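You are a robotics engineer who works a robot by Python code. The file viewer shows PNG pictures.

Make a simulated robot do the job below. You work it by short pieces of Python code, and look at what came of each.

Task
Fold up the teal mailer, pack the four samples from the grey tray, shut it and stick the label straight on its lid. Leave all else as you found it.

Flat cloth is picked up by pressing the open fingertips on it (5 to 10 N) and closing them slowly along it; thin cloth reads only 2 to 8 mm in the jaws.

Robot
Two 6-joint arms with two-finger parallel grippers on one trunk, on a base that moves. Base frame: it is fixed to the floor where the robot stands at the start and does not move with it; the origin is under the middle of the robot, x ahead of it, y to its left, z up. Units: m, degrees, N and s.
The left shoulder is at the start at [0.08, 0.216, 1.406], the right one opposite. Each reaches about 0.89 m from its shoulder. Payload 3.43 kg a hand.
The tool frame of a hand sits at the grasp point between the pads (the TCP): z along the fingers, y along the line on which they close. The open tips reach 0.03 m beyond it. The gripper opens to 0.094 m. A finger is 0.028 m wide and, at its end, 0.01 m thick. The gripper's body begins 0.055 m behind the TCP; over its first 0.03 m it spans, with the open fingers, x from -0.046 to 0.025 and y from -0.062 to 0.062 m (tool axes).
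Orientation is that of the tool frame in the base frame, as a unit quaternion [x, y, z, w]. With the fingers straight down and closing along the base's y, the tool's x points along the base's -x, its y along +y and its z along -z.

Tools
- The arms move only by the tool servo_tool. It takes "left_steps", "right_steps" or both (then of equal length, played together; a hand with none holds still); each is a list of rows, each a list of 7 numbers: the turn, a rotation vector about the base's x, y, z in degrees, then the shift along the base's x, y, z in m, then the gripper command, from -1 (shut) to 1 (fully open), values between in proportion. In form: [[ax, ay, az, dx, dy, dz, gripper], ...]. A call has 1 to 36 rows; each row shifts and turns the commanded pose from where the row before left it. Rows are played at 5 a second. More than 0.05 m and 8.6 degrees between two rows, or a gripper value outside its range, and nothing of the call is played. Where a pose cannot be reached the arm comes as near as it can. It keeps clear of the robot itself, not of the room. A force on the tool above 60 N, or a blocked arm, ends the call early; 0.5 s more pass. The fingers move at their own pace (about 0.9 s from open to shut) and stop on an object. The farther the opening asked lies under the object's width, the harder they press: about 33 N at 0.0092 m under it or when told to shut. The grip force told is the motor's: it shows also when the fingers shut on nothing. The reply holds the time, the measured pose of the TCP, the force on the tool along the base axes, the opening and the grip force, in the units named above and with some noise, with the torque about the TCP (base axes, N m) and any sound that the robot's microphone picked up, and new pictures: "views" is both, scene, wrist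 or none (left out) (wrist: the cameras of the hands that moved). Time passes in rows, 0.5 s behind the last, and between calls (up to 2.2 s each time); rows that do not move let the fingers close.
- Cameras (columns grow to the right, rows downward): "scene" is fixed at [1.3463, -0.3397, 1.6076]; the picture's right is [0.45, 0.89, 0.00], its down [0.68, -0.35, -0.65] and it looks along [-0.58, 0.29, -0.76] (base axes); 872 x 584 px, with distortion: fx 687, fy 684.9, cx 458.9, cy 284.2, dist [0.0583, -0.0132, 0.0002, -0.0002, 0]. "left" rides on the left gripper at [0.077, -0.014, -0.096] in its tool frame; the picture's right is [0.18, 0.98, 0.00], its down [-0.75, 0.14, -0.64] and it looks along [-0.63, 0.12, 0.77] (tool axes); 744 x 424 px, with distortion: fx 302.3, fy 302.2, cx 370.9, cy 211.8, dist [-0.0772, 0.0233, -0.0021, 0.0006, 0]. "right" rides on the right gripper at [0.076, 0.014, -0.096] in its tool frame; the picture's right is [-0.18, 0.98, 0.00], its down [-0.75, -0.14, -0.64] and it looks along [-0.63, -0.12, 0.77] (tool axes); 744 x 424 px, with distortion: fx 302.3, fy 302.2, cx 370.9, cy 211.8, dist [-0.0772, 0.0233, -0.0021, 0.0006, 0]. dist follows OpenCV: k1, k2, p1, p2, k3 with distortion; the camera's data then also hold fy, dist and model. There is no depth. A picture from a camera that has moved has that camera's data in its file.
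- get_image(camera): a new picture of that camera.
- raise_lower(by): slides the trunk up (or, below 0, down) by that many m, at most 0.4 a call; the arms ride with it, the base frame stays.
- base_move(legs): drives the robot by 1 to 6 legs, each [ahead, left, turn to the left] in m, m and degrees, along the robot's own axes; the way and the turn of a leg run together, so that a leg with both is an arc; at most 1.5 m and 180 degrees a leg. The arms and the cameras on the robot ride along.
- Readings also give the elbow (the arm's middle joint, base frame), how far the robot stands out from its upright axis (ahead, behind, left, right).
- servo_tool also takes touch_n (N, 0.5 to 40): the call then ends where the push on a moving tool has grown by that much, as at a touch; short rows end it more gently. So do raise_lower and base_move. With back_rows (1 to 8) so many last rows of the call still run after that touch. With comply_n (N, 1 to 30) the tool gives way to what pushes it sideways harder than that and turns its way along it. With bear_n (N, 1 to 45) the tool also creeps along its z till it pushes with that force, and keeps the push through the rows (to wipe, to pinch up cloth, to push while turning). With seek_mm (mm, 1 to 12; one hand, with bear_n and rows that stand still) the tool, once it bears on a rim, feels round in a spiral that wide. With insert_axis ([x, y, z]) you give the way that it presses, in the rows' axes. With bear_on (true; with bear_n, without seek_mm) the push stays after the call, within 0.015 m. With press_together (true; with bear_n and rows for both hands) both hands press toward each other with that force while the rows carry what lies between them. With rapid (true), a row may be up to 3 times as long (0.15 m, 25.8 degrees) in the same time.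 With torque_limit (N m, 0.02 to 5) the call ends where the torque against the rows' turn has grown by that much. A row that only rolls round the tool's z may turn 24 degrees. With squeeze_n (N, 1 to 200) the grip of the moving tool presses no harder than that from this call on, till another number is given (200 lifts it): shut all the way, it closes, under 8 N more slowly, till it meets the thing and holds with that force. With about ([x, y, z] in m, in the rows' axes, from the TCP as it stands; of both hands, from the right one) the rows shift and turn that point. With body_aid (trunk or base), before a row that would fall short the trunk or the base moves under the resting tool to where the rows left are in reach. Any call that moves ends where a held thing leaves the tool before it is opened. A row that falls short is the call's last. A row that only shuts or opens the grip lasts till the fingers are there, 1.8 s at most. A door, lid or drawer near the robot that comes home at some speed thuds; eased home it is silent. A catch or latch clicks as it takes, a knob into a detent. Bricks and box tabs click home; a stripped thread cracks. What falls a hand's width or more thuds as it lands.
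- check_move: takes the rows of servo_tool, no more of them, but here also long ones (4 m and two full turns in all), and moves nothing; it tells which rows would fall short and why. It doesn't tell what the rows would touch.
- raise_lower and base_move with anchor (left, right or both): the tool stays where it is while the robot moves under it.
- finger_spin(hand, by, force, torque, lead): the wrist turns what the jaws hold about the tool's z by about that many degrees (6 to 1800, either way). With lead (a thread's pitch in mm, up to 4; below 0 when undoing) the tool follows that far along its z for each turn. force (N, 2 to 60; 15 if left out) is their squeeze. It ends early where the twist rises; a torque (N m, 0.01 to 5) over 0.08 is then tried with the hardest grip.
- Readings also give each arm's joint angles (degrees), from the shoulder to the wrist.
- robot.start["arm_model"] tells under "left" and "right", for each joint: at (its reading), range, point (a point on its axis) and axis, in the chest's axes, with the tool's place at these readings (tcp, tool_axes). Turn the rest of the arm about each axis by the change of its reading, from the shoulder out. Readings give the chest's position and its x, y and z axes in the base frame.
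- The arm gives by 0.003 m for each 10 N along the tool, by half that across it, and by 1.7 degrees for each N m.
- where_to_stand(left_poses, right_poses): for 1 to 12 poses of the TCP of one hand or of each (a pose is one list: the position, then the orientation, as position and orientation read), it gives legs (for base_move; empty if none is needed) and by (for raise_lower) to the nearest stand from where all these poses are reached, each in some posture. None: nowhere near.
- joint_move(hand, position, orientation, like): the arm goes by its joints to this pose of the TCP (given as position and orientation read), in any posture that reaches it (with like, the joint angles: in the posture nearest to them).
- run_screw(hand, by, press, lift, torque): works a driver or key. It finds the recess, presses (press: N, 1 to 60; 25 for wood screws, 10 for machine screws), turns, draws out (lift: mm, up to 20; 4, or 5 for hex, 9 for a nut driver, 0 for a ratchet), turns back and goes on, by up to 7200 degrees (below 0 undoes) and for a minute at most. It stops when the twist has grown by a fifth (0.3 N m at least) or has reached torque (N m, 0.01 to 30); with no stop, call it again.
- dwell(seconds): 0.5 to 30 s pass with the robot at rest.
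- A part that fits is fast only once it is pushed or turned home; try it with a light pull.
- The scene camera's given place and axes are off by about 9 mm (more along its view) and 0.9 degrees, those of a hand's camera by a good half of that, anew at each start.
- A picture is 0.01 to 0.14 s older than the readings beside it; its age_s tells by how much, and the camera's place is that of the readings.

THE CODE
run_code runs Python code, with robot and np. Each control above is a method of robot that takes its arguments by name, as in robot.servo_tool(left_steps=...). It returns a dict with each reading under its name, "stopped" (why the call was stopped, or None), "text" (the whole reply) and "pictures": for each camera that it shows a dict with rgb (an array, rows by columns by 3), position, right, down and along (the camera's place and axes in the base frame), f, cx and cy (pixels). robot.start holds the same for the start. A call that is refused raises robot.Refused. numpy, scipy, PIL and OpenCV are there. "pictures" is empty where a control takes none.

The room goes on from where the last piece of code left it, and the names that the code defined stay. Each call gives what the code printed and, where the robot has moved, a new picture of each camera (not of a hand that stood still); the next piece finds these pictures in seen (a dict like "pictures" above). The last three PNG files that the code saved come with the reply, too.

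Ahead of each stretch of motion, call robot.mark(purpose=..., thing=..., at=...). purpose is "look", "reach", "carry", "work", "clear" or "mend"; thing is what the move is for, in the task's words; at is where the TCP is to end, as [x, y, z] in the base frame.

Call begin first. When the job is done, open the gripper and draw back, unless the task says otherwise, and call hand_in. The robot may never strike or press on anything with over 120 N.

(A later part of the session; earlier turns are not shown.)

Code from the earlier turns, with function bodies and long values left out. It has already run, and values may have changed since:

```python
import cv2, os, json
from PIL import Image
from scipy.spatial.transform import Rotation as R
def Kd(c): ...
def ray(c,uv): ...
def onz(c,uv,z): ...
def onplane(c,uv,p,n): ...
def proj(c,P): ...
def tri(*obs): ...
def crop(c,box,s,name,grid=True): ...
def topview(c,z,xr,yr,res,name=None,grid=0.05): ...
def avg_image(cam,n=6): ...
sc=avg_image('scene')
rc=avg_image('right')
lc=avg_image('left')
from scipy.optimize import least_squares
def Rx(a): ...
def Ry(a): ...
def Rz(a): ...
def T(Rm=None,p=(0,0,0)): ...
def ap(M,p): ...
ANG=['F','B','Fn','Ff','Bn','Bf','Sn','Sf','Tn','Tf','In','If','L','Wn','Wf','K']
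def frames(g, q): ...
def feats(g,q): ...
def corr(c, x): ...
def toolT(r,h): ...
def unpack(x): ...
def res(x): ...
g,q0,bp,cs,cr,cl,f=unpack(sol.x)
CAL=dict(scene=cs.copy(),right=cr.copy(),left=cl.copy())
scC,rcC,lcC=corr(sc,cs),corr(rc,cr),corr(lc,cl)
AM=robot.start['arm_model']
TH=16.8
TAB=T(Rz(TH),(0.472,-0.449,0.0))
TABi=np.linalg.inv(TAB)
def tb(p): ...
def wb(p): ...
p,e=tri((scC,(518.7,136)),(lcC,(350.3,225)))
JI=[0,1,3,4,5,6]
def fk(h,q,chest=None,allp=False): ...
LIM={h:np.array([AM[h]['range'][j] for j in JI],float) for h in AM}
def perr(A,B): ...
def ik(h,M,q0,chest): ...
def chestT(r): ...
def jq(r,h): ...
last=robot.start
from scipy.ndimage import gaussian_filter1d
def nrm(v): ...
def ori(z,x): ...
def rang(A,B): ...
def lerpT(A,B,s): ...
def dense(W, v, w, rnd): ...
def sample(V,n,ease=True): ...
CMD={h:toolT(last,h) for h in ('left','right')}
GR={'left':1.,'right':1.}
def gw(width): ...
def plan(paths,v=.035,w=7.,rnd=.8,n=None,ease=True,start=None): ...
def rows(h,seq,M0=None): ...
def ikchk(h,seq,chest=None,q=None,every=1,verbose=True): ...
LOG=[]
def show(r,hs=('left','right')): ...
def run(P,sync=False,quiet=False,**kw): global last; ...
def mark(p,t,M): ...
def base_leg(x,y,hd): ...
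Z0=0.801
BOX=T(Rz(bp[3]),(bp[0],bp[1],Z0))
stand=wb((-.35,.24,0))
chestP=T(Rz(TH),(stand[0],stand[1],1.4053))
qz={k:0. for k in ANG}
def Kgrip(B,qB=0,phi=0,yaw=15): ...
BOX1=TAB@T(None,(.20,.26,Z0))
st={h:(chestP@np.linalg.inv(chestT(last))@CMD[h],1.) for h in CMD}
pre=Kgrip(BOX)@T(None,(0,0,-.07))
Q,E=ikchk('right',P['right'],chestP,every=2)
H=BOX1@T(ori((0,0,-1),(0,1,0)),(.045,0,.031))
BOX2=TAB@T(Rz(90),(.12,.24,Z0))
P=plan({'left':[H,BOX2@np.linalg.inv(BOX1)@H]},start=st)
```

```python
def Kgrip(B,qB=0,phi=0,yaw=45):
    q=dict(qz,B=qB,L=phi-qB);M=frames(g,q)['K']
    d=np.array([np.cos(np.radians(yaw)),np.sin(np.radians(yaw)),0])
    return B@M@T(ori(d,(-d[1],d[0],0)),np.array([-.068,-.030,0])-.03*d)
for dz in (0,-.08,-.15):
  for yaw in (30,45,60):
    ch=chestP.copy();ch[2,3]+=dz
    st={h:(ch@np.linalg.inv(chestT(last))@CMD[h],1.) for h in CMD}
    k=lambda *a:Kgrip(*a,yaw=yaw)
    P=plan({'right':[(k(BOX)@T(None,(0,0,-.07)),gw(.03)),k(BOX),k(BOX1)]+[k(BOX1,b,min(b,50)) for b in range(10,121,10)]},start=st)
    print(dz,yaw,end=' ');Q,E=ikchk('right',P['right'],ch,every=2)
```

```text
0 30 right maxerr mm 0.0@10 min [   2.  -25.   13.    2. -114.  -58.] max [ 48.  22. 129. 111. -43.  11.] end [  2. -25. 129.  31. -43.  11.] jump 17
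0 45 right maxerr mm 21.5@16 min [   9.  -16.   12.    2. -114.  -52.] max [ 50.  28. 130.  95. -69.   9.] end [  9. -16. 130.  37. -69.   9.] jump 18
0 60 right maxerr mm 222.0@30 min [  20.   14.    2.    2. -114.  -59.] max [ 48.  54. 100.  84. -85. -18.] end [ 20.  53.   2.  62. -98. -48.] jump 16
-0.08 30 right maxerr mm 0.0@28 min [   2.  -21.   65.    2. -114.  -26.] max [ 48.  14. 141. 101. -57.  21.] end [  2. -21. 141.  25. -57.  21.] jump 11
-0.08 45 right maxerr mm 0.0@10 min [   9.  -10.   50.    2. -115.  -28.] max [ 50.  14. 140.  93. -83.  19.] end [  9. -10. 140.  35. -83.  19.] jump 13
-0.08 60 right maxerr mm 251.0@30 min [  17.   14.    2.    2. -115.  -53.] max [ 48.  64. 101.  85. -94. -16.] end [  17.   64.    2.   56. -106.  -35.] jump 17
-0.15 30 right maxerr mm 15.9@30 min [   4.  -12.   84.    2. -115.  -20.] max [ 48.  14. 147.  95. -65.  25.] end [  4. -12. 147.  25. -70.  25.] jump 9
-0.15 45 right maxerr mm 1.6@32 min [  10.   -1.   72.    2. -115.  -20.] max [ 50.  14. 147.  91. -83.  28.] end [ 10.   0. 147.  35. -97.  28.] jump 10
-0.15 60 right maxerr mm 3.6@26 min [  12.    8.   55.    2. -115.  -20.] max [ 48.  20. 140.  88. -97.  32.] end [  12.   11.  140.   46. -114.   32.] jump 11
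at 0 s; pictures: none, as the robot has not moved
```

```python
stand=wb((-.34,.23,0));chestP=T(Rz(TH),(stand[0],stand[1],1.4053))
st={h:(chestP@np.linalg.inv(chestT(last))@CMD[h],1.) for h in CMD}
k=lambda *a:Kgrip(*a,yaw=25)
P=plan({'right':[(k(BOX)@T(None,(0,0,-.07)),gw(.03)),k(BOX),k(BOX1)]+[k(BOX1,b,min(b,50)) for b in range(10,121,10)]},start=st)
Q,E=ikchk('right',P['right'],chestP,every=2)
def drive(legs,**kw):
    global last
    r=robot.base_move(legs=legs,**kw);last=r;LOG.append(r)
    for h in CMD: CMD[h]=toolT(r,h)
    show(r);p=r['robot x, y, heading'];print('robot',p,'tab',tb((p[0],p[1],0)),'chest',r['chest position'],'stands',r['stands out'])
    return r
if max(E)<.002:
    mark('reach','teal mailer blank',st['right'][0])
    r=drive([base_leg(stand[0],stand[1],TH)])
```

```text
right maxerr mm 0.0@28 min [  -4.  -28.   36.    2. -114.  -50.] max [ 47.  14. 129. 115. -32.  19.] end [ -4. -28. 129.  23. -32.  19.] jump 14
stopped: None t 2.5
left tab [0.139  0.4055 0.9502] dev [0. 0. 0.] 0.0deg F(tab) [-1.1  0.4 -0.3] M [-0.02 -0.   -0.01] w 0.0939 gf 0.0 q [  -7.   10.  105.    0. -115.    7.]
right tab [ 0.1457 -0.126   0.9587] dev [0. 0. 0.] 0.0deg F(tab) [ 0.2 -0.1  0.5] M [-0.    0.03  0.02] w 0.0939 gf 0.0 q [  20.   14.  101.    0. -115.  -20.]
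robot [0.0831, -0.3204, 17.2] tab [-0.3351  0.2355  0.    ] chest [0.0811, -0.3215, 1.4054] stands [0.53, 0.363, 0.354, 0.425]
at 3 s; pictures: scene, right, left
```

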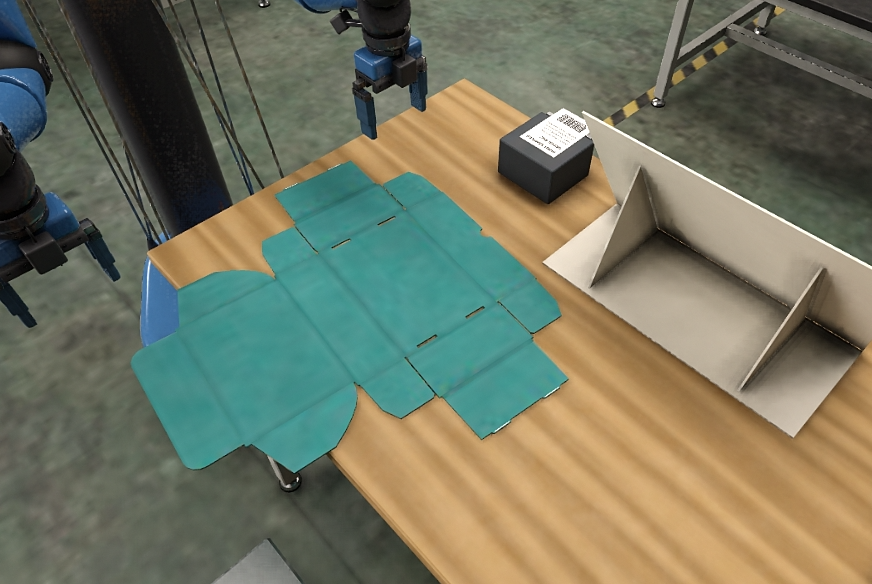

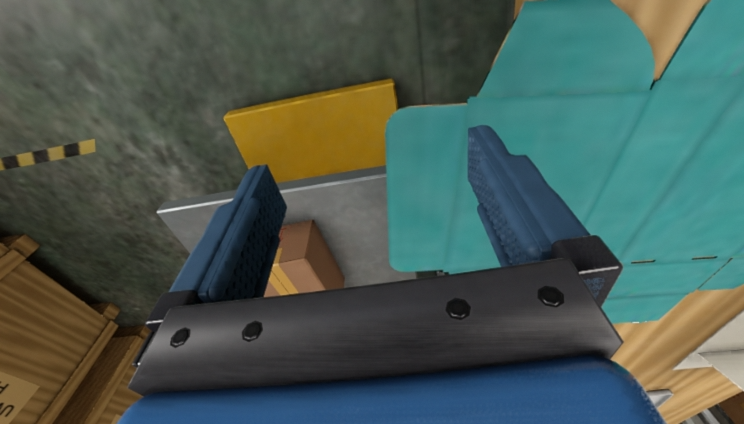

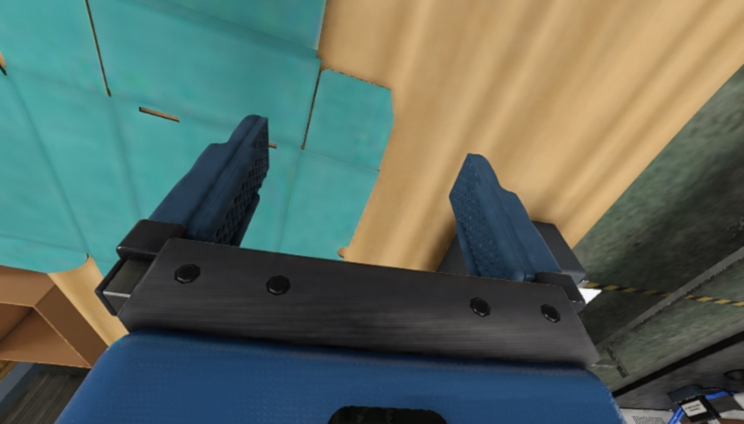

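```python
def polys(g):
    a,b,ae=g['a'],g['b'],g['ae'];D={}
    D['base']=[(-a,-b),(a,-b),(a,b),(-a,b)]
    D['F']=[(-ae,0),(ae,0),(ae,g['hF']),(.012,g['hF']),(.008,g['hF']-.008),(0,g['hF']-.011),(-.008,g['hF']-.008),(-.012,g['hF']),(-ae,g['hF'])]
    D['B']=[(-ae,0),(ae,0),(ae,-g['hB']),(-ae,-g['hB'])]
    D['L']=[(-g['aL'],0),(g['aL'],0),(g['aL'],-g['dL']),(-g['aL'],-g['dL'])]
    aT,dT=g['aT'],g['dT'];rr=.018
    arc=[(aT-rr+rr*np.cos(t),-(dT-rr)-rr*np.sin(t)) for t in np.linspace(0,np.pi/2,5)]
    D['K']=[(-aT,0),(aT,0)]+arc+[(-x,y) for x,y in arc[::-1]]
    for e,s in (('n',-1),('f',1)):
        for w,k in (('F',1),('B',-1)):
            D[w+e]=[(0,k*.002),(s*(g['le']-.004),k*.002),(s*g['le'],k*g['e3']),(s*g['le'],k*g['e2']),(s*g['ec'],k*g['e1']),(0,k*g['e1'])]
        D['S'+e]=[(0,-g['ws']),(s*g['hS'],-g['ws']),(s*g['hS'],g['ws']),(0,g['ws'])]
        wi=g['wi'];hI=g['hI'];y=g['ys']
        D['T'+e]=[(0,-wi),(s*g['t'],-wi),(s*g['t'],wi),(0,wi)]
        D['I'+e]=[(0,-wi),(s*hI,-wi),(s*hI,-y-.016),(s*(hI+.003),-y-.014),(s*(hI+.003),-y+.014),(s*hI,-y+.016),(s*hI,y-.016),(s*(hI+.003),y-.014),(s*(hI+.003),y+.014),(s*hI,y+.016),(s*hI,wi),(0,wi)]
        D['W'+e]=[(0,-.003),(s*.012,-.005),(s*.024,-.0105),(s*.035,-.019),(s*.046,-.031),(s*.057,-.048),(s*g['dW'],-g['w1']),(s*g['dW'],-g['w2']),(0,-g['w3'])]
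    return {k:np.c_[np.array(v),np.zeros(len(v))] for k,v in D.items()}
PG=polys(g)
def cam(name,src=None): return corr((src or seen)[name],CAL[name])
def drawline(img,c,P,col,s,off,closed=True):
    P=np.array(P);P=np.vstack([P,P[:1]]) if closed else P
    pts=np.vstack([np.linspace(a,b,8) for a,b in zip(P[:-1],P[1:])])
    Q=(pts-c['position'])@np.array([c['right'],c['down'],c['along']]).T
    ok=(Q[:,2]>.01)&((Q[:,0]**2+Q[:,1]**2)<Q[:,2]**2*(3.2 if c['f']<400 else 1.2))
    uv=(proj(c,pts)+.5-off)*s-.5
    for i in range(len(pts)-1):
        if ok[i] and ok[i+1]: cv2.line(img,tuple((uv[i]*16).astype(int)),tuple((uv[i+1]*16).astype(int)),col,1,cv2.LINE_AA,4)
def overlay(c,B,q,name=None,box=None,s=2,extra=()):
    box=box or (0,0,c['rgb'].shape[1],c['rgb'].shape[0])
    img=crop(c,box,s,'/tmp/_.png');M=frames(g,q)
    if B is not None:
        for k,p in PG.items(): drawline(img,c,ap(B@M[k],p+[0,0,.0007]),(255,40,40),s,np.array(box[:2]))
    for P in extra: drawline(img,c,P,(255,255,0),s,np.array(box[:2]))
    if name: Image.fromarray(img).save(name)
    return img
overlay(cam('right'),BOX,qz,'a.png',(300,0,744,340),3.5)
overlay(cam('left'),BOX,qz,'b.png',(0,0,440,300),3.5);
```

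```text
at 3 s; pictures: a.png, _.png, b.png
```

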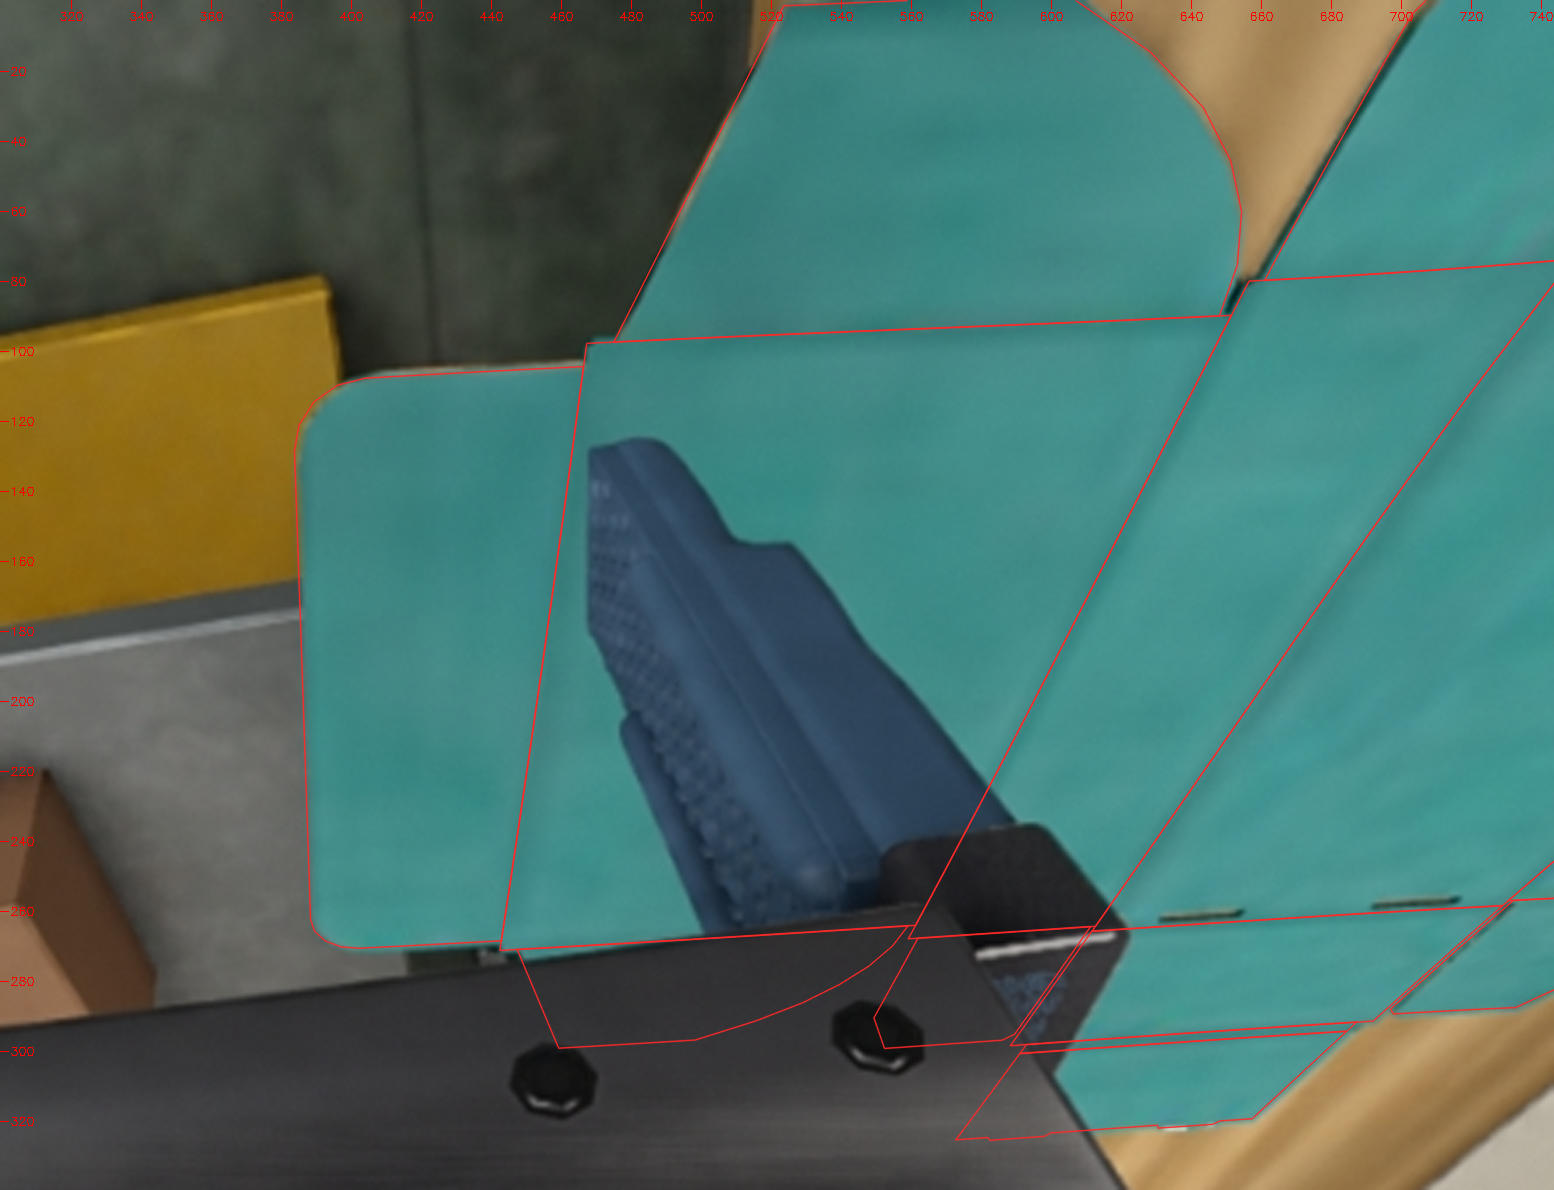

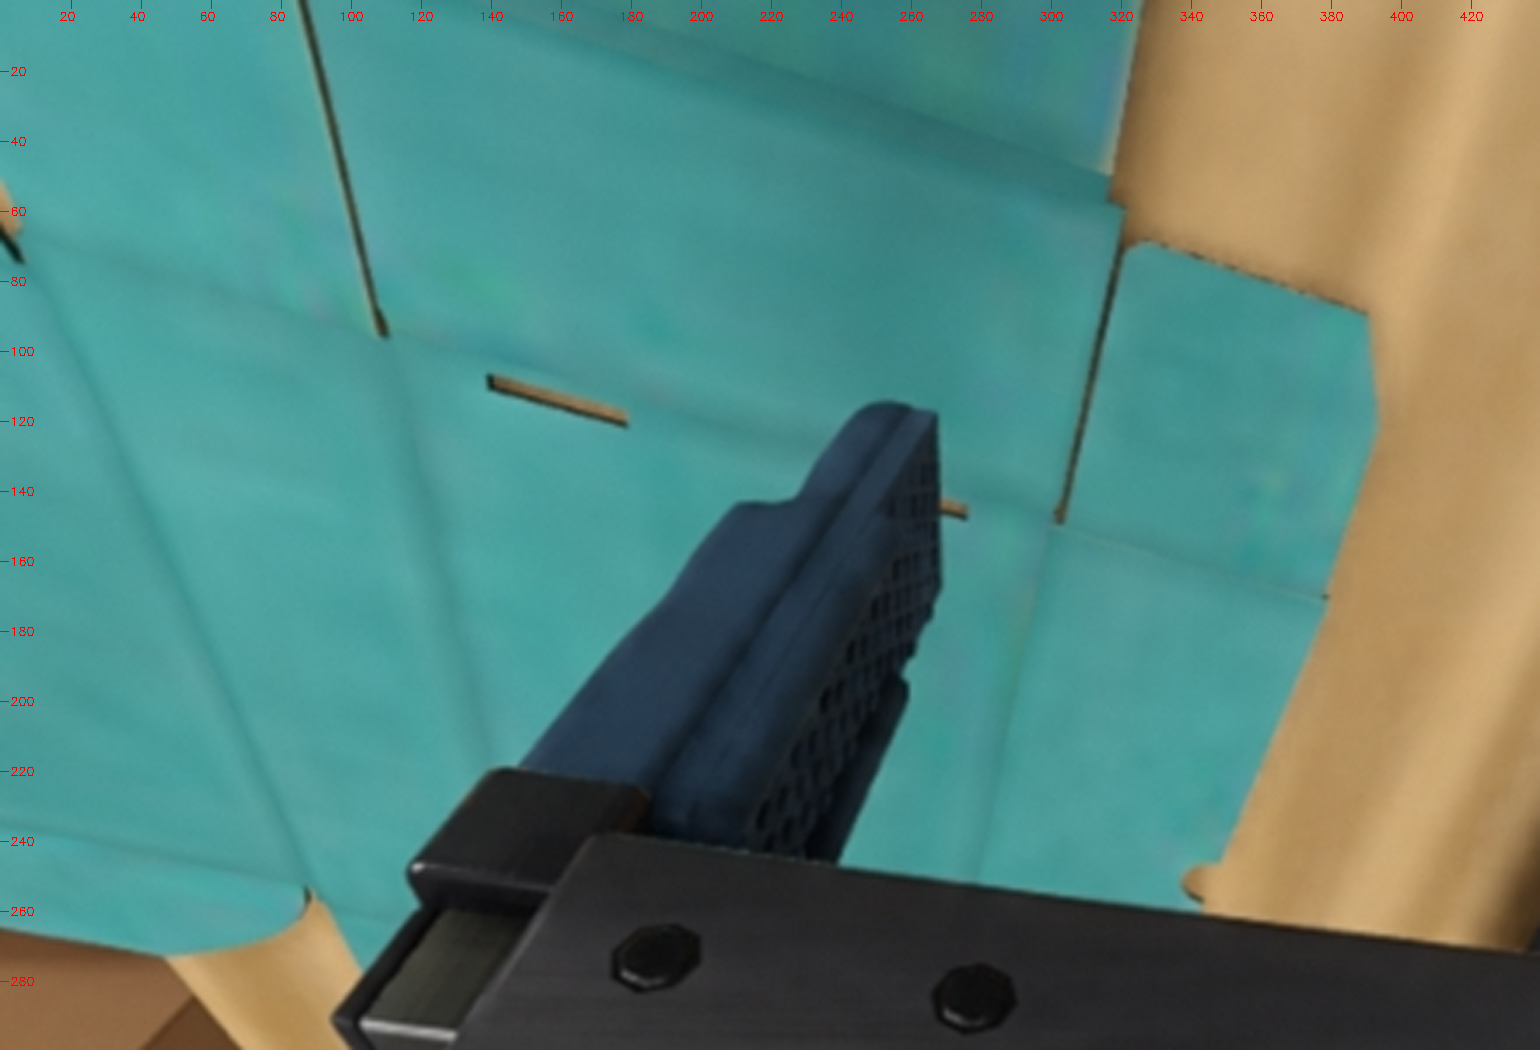

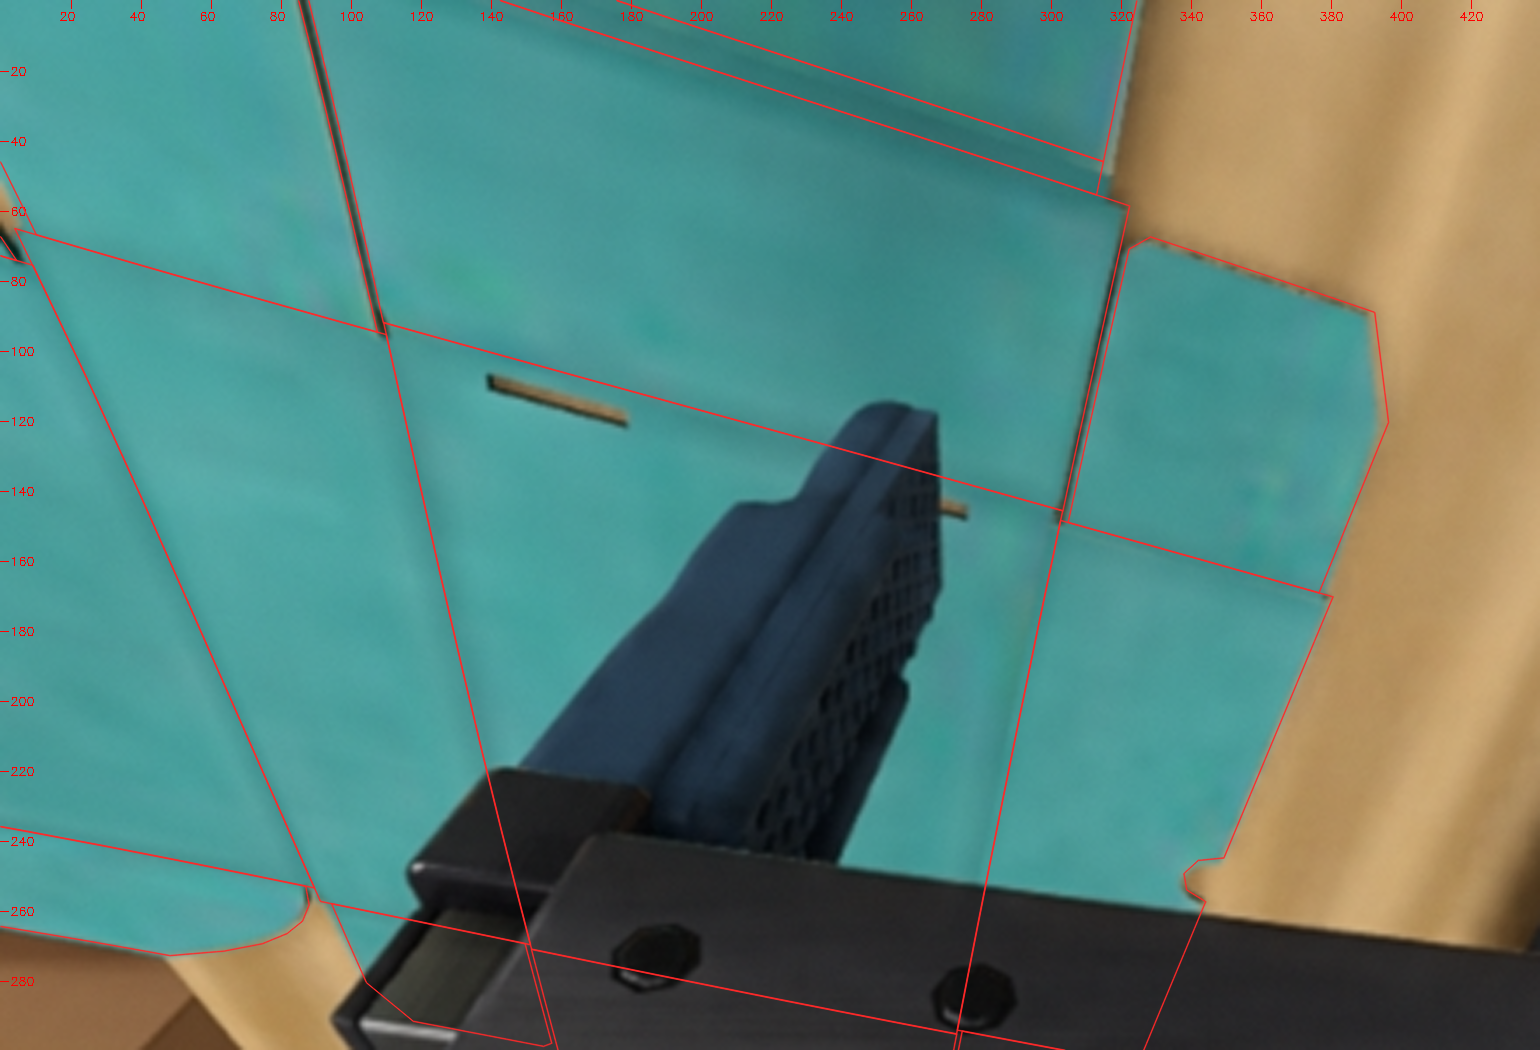

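```python
_crop0=crop
def crop(c,box,s,name=None,grid=True):
    im=c['rgb'] if isinstance(c,dict) else c
    x0,y0,x1,y1=box
    big=cv2.resize(im[y0:y1,x0:x1],None,fx=s,fy=s,interpolation=cv2.INTER_CUBIC).copy()
    step=10 if s>=6 else (20 if s>=3 else 50)
    for x in range((x0//step+1)*step,x1,step):
        X=int((x-x0+.5)*s); cv2.line(big,(X,0),(X,8),(255,0,0),1); cv2.putText(big,str(x),(X-12,20),0,0.4,(255,0,0),1)
    for y in range((y0//step+1)*step,y1,step):
        Y=int((y-y0+.5)*s); cv2.line(big,(0,Y),(8,Y),(255,0,0),1); cv2.putText(big,str(y),(10,Y+4),0,0.4,(255,0,0),1)
    if name and not name.startswith('/tmp'): Image.fromarray(big).save(name)
    return big
def hboxes(h,gr):
    w=(gr+1)/2*.094/2;cy=-.014 if h=='left' else .014;B={}
    for s,nm in ((1,'+'),(-1,'-')):
        B['tip'+nm]=((-.014,.014),sorted((s*w,s*(w+.010))),(.005,.03))
        B['fin'+nm]=((-.015,.015),sorted((s*w,s*(w+.016))),(-.056,.005))
        B['car'+nm]=((-.015,.015),sorted((s*w,s*(w+.018))),(-.072,-.046))
    B['body']=((-.026,.026),(-.051,.051),(-.11,-.055))
    B['bump']=((-.046,-.025),(-.016,.016),(-.105,-.06))
    B['flange']=((-.036,.036),(-.036,.036),(-.145,-.11))
    B['wrist']=((-.045,.045),(-.045,.045),(-.255,-.145))
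    B['cam']=((.066,.102),(cy-.018,cy+.018),(-.125,-.086))
    B['mount']=((.03,.085),(cy-.01,cy+.01),(-.135,-.11))
    return {k:np.array(v,float) for k,v in B.items()}
def boxcorners(b): return np.array([[x,y,z] for x in b[0] for y in b[1] for z in b[2]])
def boxloops(b,M):
    c=ap(M,boxcorners(b));return [c[[0,1,3,2]],c[[4,5,7,6]],c[[0,4,5,1]],c[[2,6,7,3]]]
def sdbox(p,b):
    d=np.abs(p-b.mean(1))-(b[:,1]-b[:,0])/2
    return np.linalg.norm(np.maximum(d,0),axis=1)+np.minimum(d.max(1),0)
def fill(poly,st=.005):
    lo=poly.min(0);hi=poly.max(0);pts=[(x,y,0) for x in np.arange(lo[0],hi[0],st) for y in np.arange(lo[1],hi[1],st) if cv2.pointPolygonTest((poly[:,:2]*1000).astype(np.float32),(x*1000,y*1000),False)>=0]
    for a,b in zip(poly,np.roll(poly,-1,0)): pts+=list(np.linspace(a,b,int(np.linalg.norm(b-a)/.003)+2))
    return np.array(pts)
PF={k:fill(p) for k,p in PG.items()}
OBST={'table':np.array([(0,1.5),(0,.69),(.76,.7995)]),'disp':np.array([(.246,.366),(.535,.655),(.8,.877)]),'rack':np.array([(.44,.87),(.43,.69),(.8,1.065)])}
def boxpts(b):
    ax=[np.linspace(x[0],x[1],max(2,int((x[1]-x[0])/.012)+1)) for x in b]
    return np.array(np.meshgrid(*ax)).reshape(3,-1).T
def clear(h,seq,B=None,qs=None,lim=.008,skip=(),other=None):
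    out={}
    for i,(M,gr) in enumerate(seq):
        HB=hboxes(h,gr);Mi=np.linalg.inv(M)
        if B is not None:
            q=qs[i] if isinstance(qs,list) else qs;Bi=B[i] if isinstance(B,list) else B;F=frames(g,q)
            for k,p in PF.items():
                if k in skip: continue
                pl=ap(Mi@Bi@F[k],p)
                for nm,b in HB.items():
                    d=sdbox(pl,b).min()-.001
                    if d<lim and d<out.get((nm,k),(1,))[0]: out[(nm,k)]=(d,i)
        for nm,b in HB.items():
            pw=ap(M,boxpts(b));pt=ap(TABi,pw)
            for k,o in OBST.items():
                d=sdbox(pt,o).min()
                if d<lim and d<out.get((nm,k),(1,))[0]: out[(nm,k)]=(d,i)
            if other is not None:
                oM,og=other[i] if isinstance(other,list) else other
                po=ap(np.linalg.inv(oM),pw)
                for k,o in hboxes('left' if h=='right' else 'right',og).items():
                    d=sdbox(po,o).min()
                    if d<.025 and d<out.get(('hand','other'),(1,))[0]: out[('hand','other')]=(d,i,nm,k)
    print(h,'close:',', '.join('%s/%s %.0f@%s'%(a,b,v[0]*1000,v[1:] if len(v)>2 else v[1]) for (a,b),v in sorted(out.items(),key=lambda t:t[1][0])) or 'none')
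    return out
def handloops(h,M=None,gr=None): return [l for b in hboxes(h,GR[h] if gr is None else gr).values() for l in boxloops(b,toolT(last,h) if M is None else M)]
overlay(cam('scene'),None,qz,'a.png',(300,0,460,150),7,extra=handloops('left'))
k=lambda *a:Kgrip(*a,yaw=25)
P=plan({'right':[(k(BOX)@T(None,(0,0,-.08)),gw(.035)),k(BOX)]})
ikchk('right',P['right']);clear('right',P['right'],BOX,qz,lim=.02)
print(robot.check_move(right_steps=rows('right',P['right']))['text'])
```

```text
right maxerr mm 0.0@5 min [  21.   -3.   31.    1. -114.  -53.] max [ 50.  14. 101. 119. -66. -11.] end [ 36.  12.  31. 119. -66. -53.] jump 8
right close: tip-/K 16@18, fin-/K 16@19, tip+/K 16@20, fin+/K 16@20, cam/table 19@20
every row is in reach
at 3 s; pictures: scene, a.png
```

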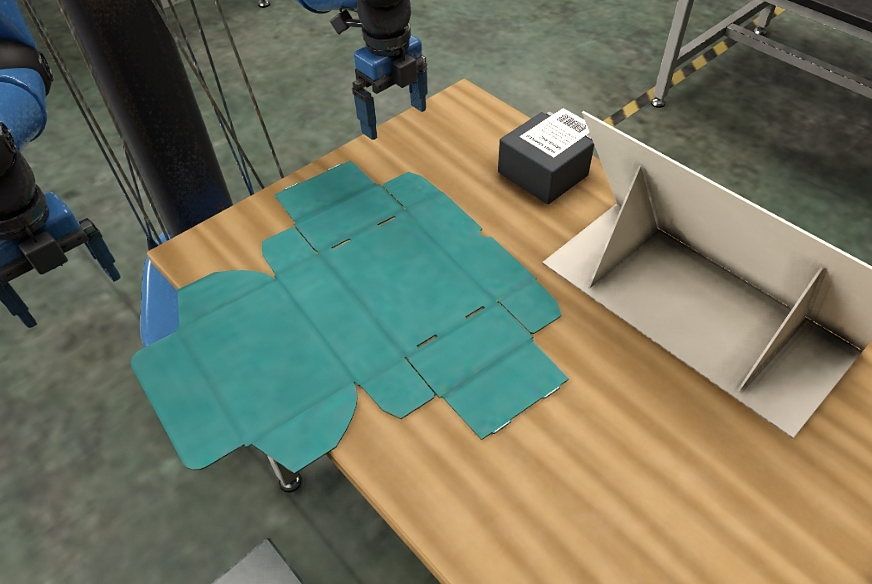

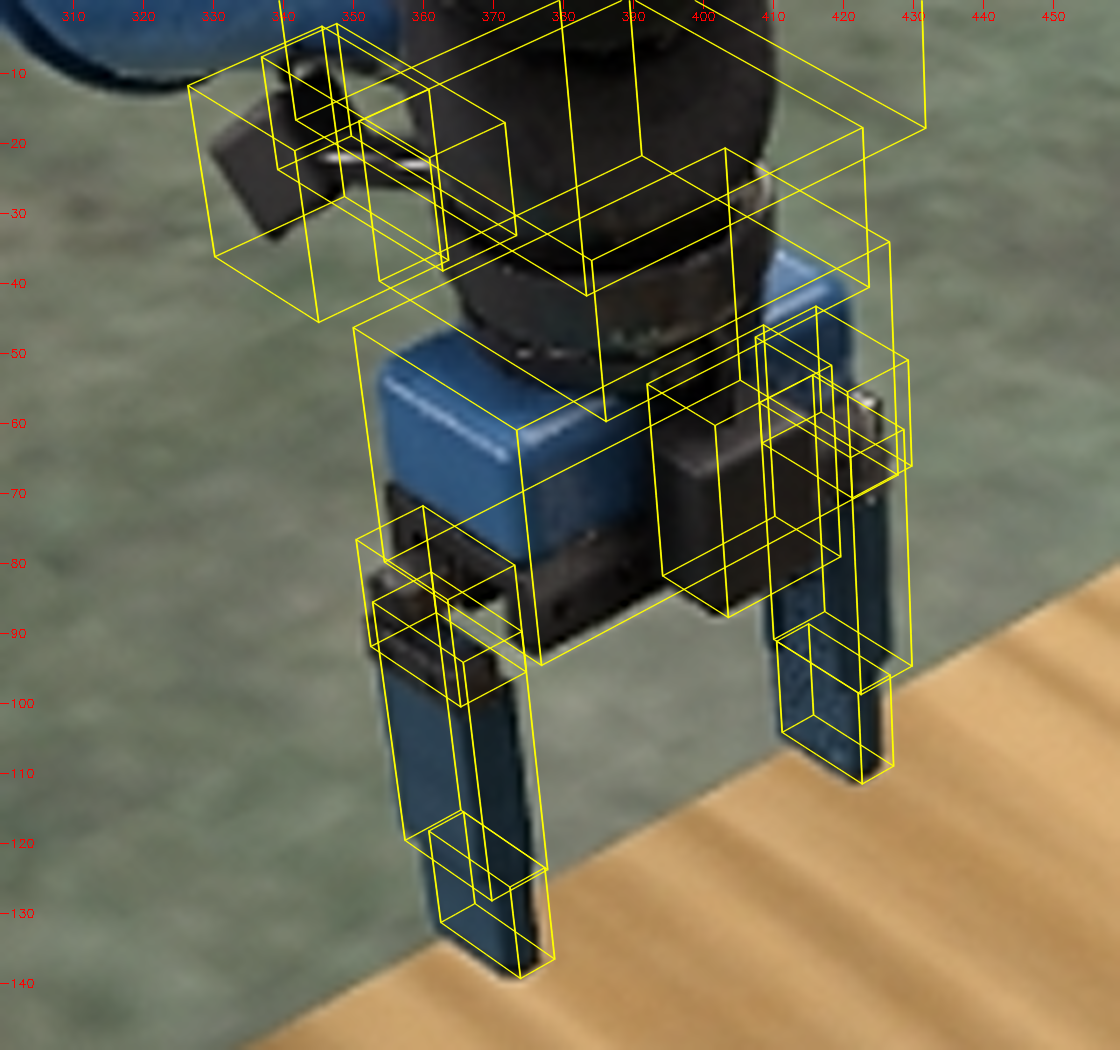

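```python
mark('reach','teal mailer blank, by its overhanging tuck flap',k(BOX))
r=run(P)
```

```text
stopped: None t 7.3
left tab [0.1394 0.4026 0.9492] dev [ 0.4 -2.9 -1. ] 0.2deg F(tab) [ 0.3 -0.3  0.2] M [0.03 0.02 0.  ] w 0.0939 gf 0.2 q [  -7.   10.  105.    0. -115.    7.]
right tab [ 0.1841 -0.0922  0.7994] dev [ 1.2 -3.5 -1.6] 0.3deg F(tab) [0.1 0.3 0.3] M [-0.01  0.02 -0.01] w 0.036 gf 0.1 q [ 36.  12.  30. 119. -66. -54.]
  | right joints allow a turn about the tool's z of: [220.0, -110.0]
at 7 s; pictures: scene, right
```

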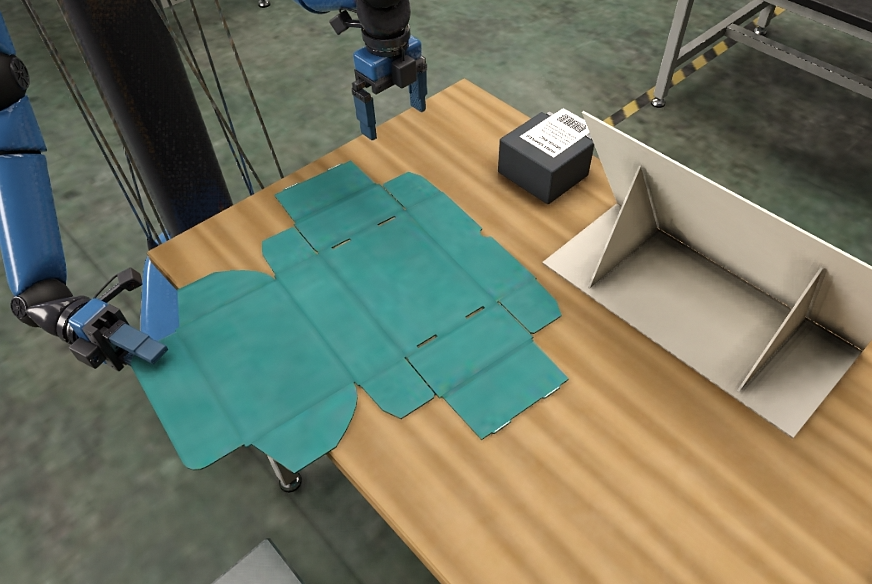

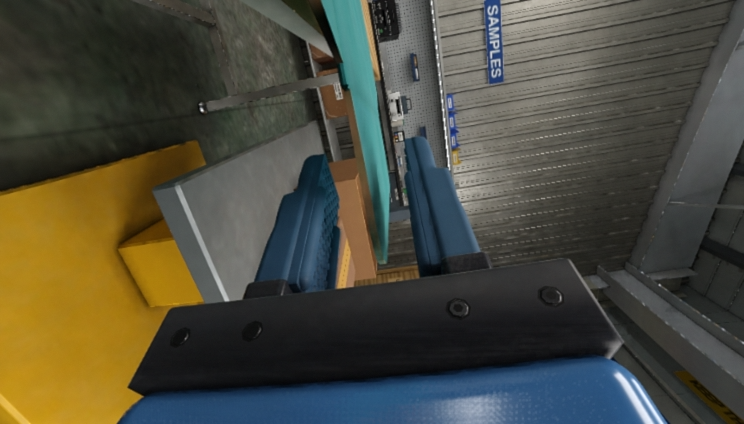

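```python
for h in CMD: CMD[h]=toolT(last,h)
mark('reach','teal mailer blank, by its tuck flap',k(BOX))
Mg=CMD['right'].copy();Mg[2,3]=Z0
r=run({'right':[(Mg,-1.)]*4},squeeze_n=25)
KREL=np.linalg.inv(BOX@frames(g,qz)['K'])@Mg
def Kpose(B,qB=0,phi=0): return B@frames(g,dict(qz,B=qB,L=phi-qB))['K']@KREL
HREL=T(ori((0,0,-1),(0,1,0)),(.045,0,.031))
if r['right_gripper_width']<.006 and abs(r['right_ft_force'][2])<4:
    P=plan({'right':[Kpose(BOX1)],'left':[(BOX1@HREL@T(None,(0,0,-.012)),gw(.08))]},v=.025)
    ikchk('left',P['left']);ikchk('right',P['right'])
    mark('carry','teal mailer blank',Kpose(BOX1))
    r=run(P)
    overlay(corr(robot.get_image(camera='scene')['pictures']['scene'],CAL['scene']),BOX1,qz,'a.png',(50,60,560,440),3)
```

```text
stopped: None t 8.5
left tab [0.1395 0.4025 0.9492] dev [ 0.1 -0.1  0. ] 0.0deg F(tab) [0.1 0.4 0.3] M [-0.02 -0.01 -0.02] w 0.0939 gf 0.1 q [  -7.   10.  105.    0. -115.    7.]
right tab [ 0.1834 -0.0916  0.8014] dev [-0.7  0.5  0.4] 0.2deg F(tab) [ 1.  -0.4  2.3] M [0.06 0.   0.  ] w 0.0066 gf 23.3 q [ 36.  12.  32. 118. -66. -53.]
  | left_mean force: [0.0, 0.03, -0.27]
  | right_mean force: [-0.01, 0.03, 0.37]
  | right joints allow a turn about the tool's z of: [220.0, -120.0]
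at 8 s; pictures: scene, right
```

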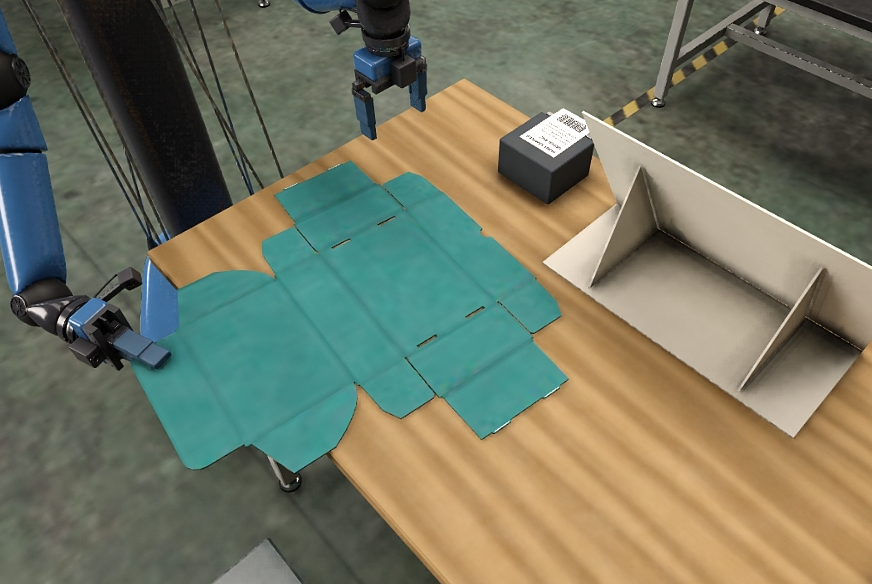

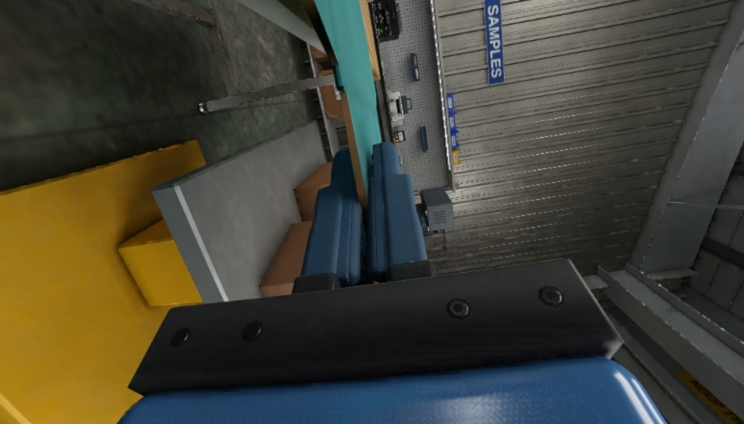

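```python
r=robot.get_image(camera='right');print(r['text'])
crop(r['pictures']['right'],(290,60,450,300),6,'a.png');
```

```text
taken
at 8 s; pictures: a.png
```

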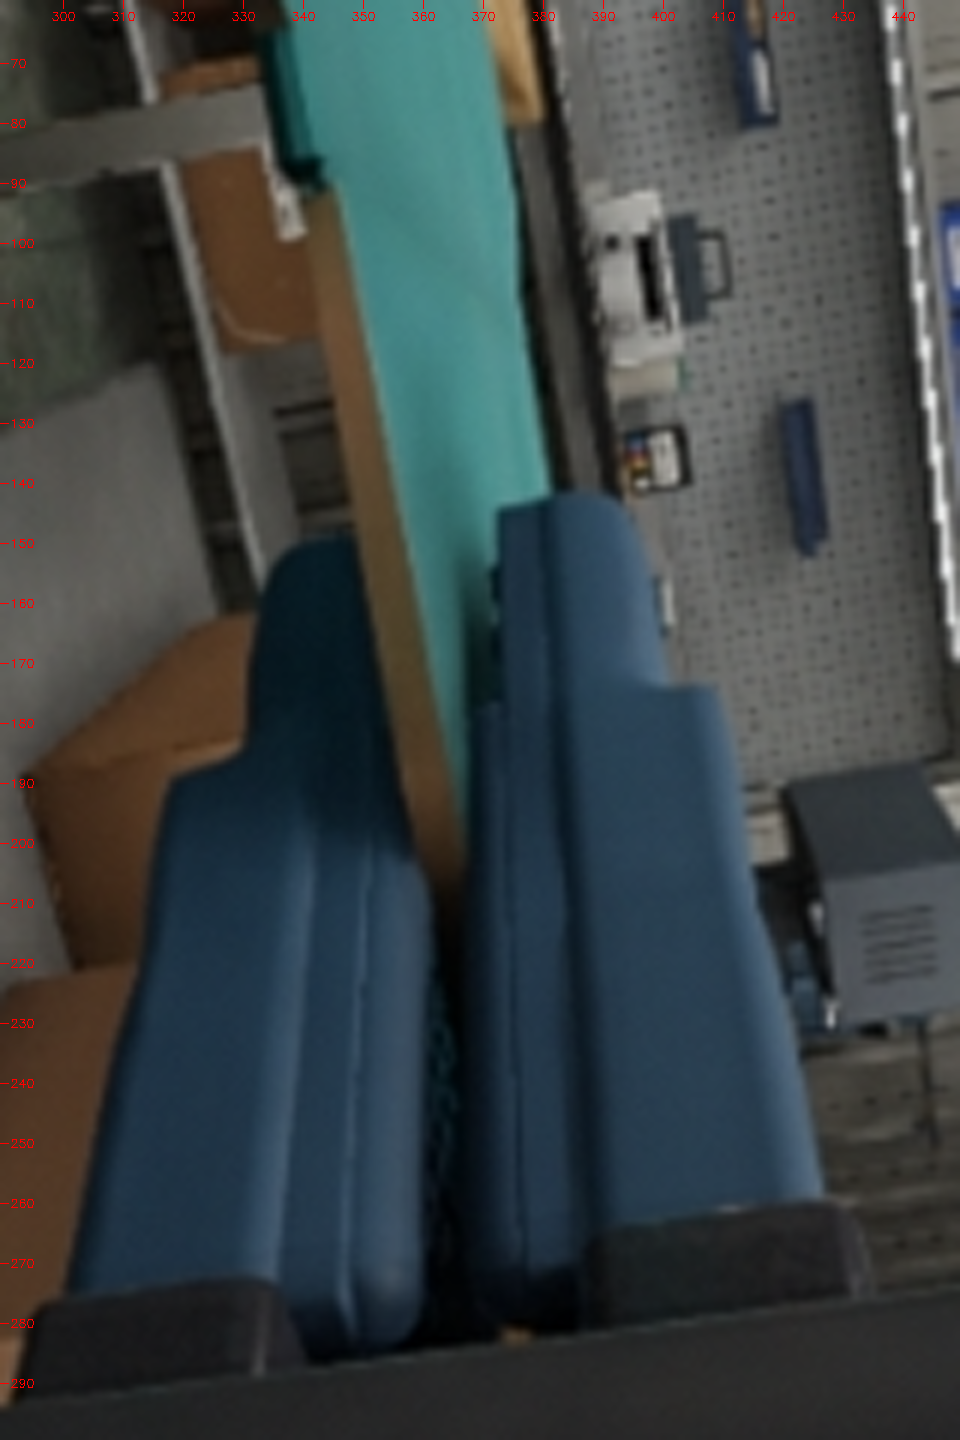

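```python
def snap(name): return corr(robot.get_image(camera=name)['pictures'][name],CAL[name])
P=plan({'right':[Kpose(BOX1)],'left':[(BOX1@HREL@T(None,(0,0,-.012)),gw(.08))]},v=.025)
ikchk('left',P['left']);ikchk('right',P['right'])
mark('carry','teal mailer blank',Kpose(BOX1))
r=run(P)
overlay(snap('scene'),BOX1,qz,'a.png',(50,60,560,440),3);
```

```text
left maxerr mm 0.0@11 min [ -21.   10.   51.    0. -114.  -70.] max [ -7.  32. 105.   0. -84.   6.] end [-21.  32.  51.   0. -84. -70.] jump 6
right maxerr mm 0.0@7 min [ 36.   5.  31. 101. -80. -53.] max [ 51.  12.  40. 118. -66. -45.] end [ 51.   5.  40. 101. -80. -45.] jump 1
stopped: None t 12.5
left tab [0.2441 0.2608 0.8437] dev [-0.9  0.8 -0.3] 0.2deg F(tab) [-0.1  0.  -0.3] M [-0.01  0.02 -0.02] w 0.0802 gf 0.0 q [-21.  32.  52.   0. -84. -70.]
right tab [ 0.1046 -0.1057  0.8025] dev [-1.8 -0.   1.5] 0.4deg F(tab) [-0.6 -1.   0.4] M [-0.03 -0.   -0.03] w 0.0064 gf 23.0 q [ 50.   5.  42. 100. -79. -44.]
  | left joints allow a turn about the tool's z of: [100.0, -240.0]
  | right joints allow a turn about the tool's z of: [210.0, -120.0]
at 12 s; pictures: scene, right, left, a.png
```

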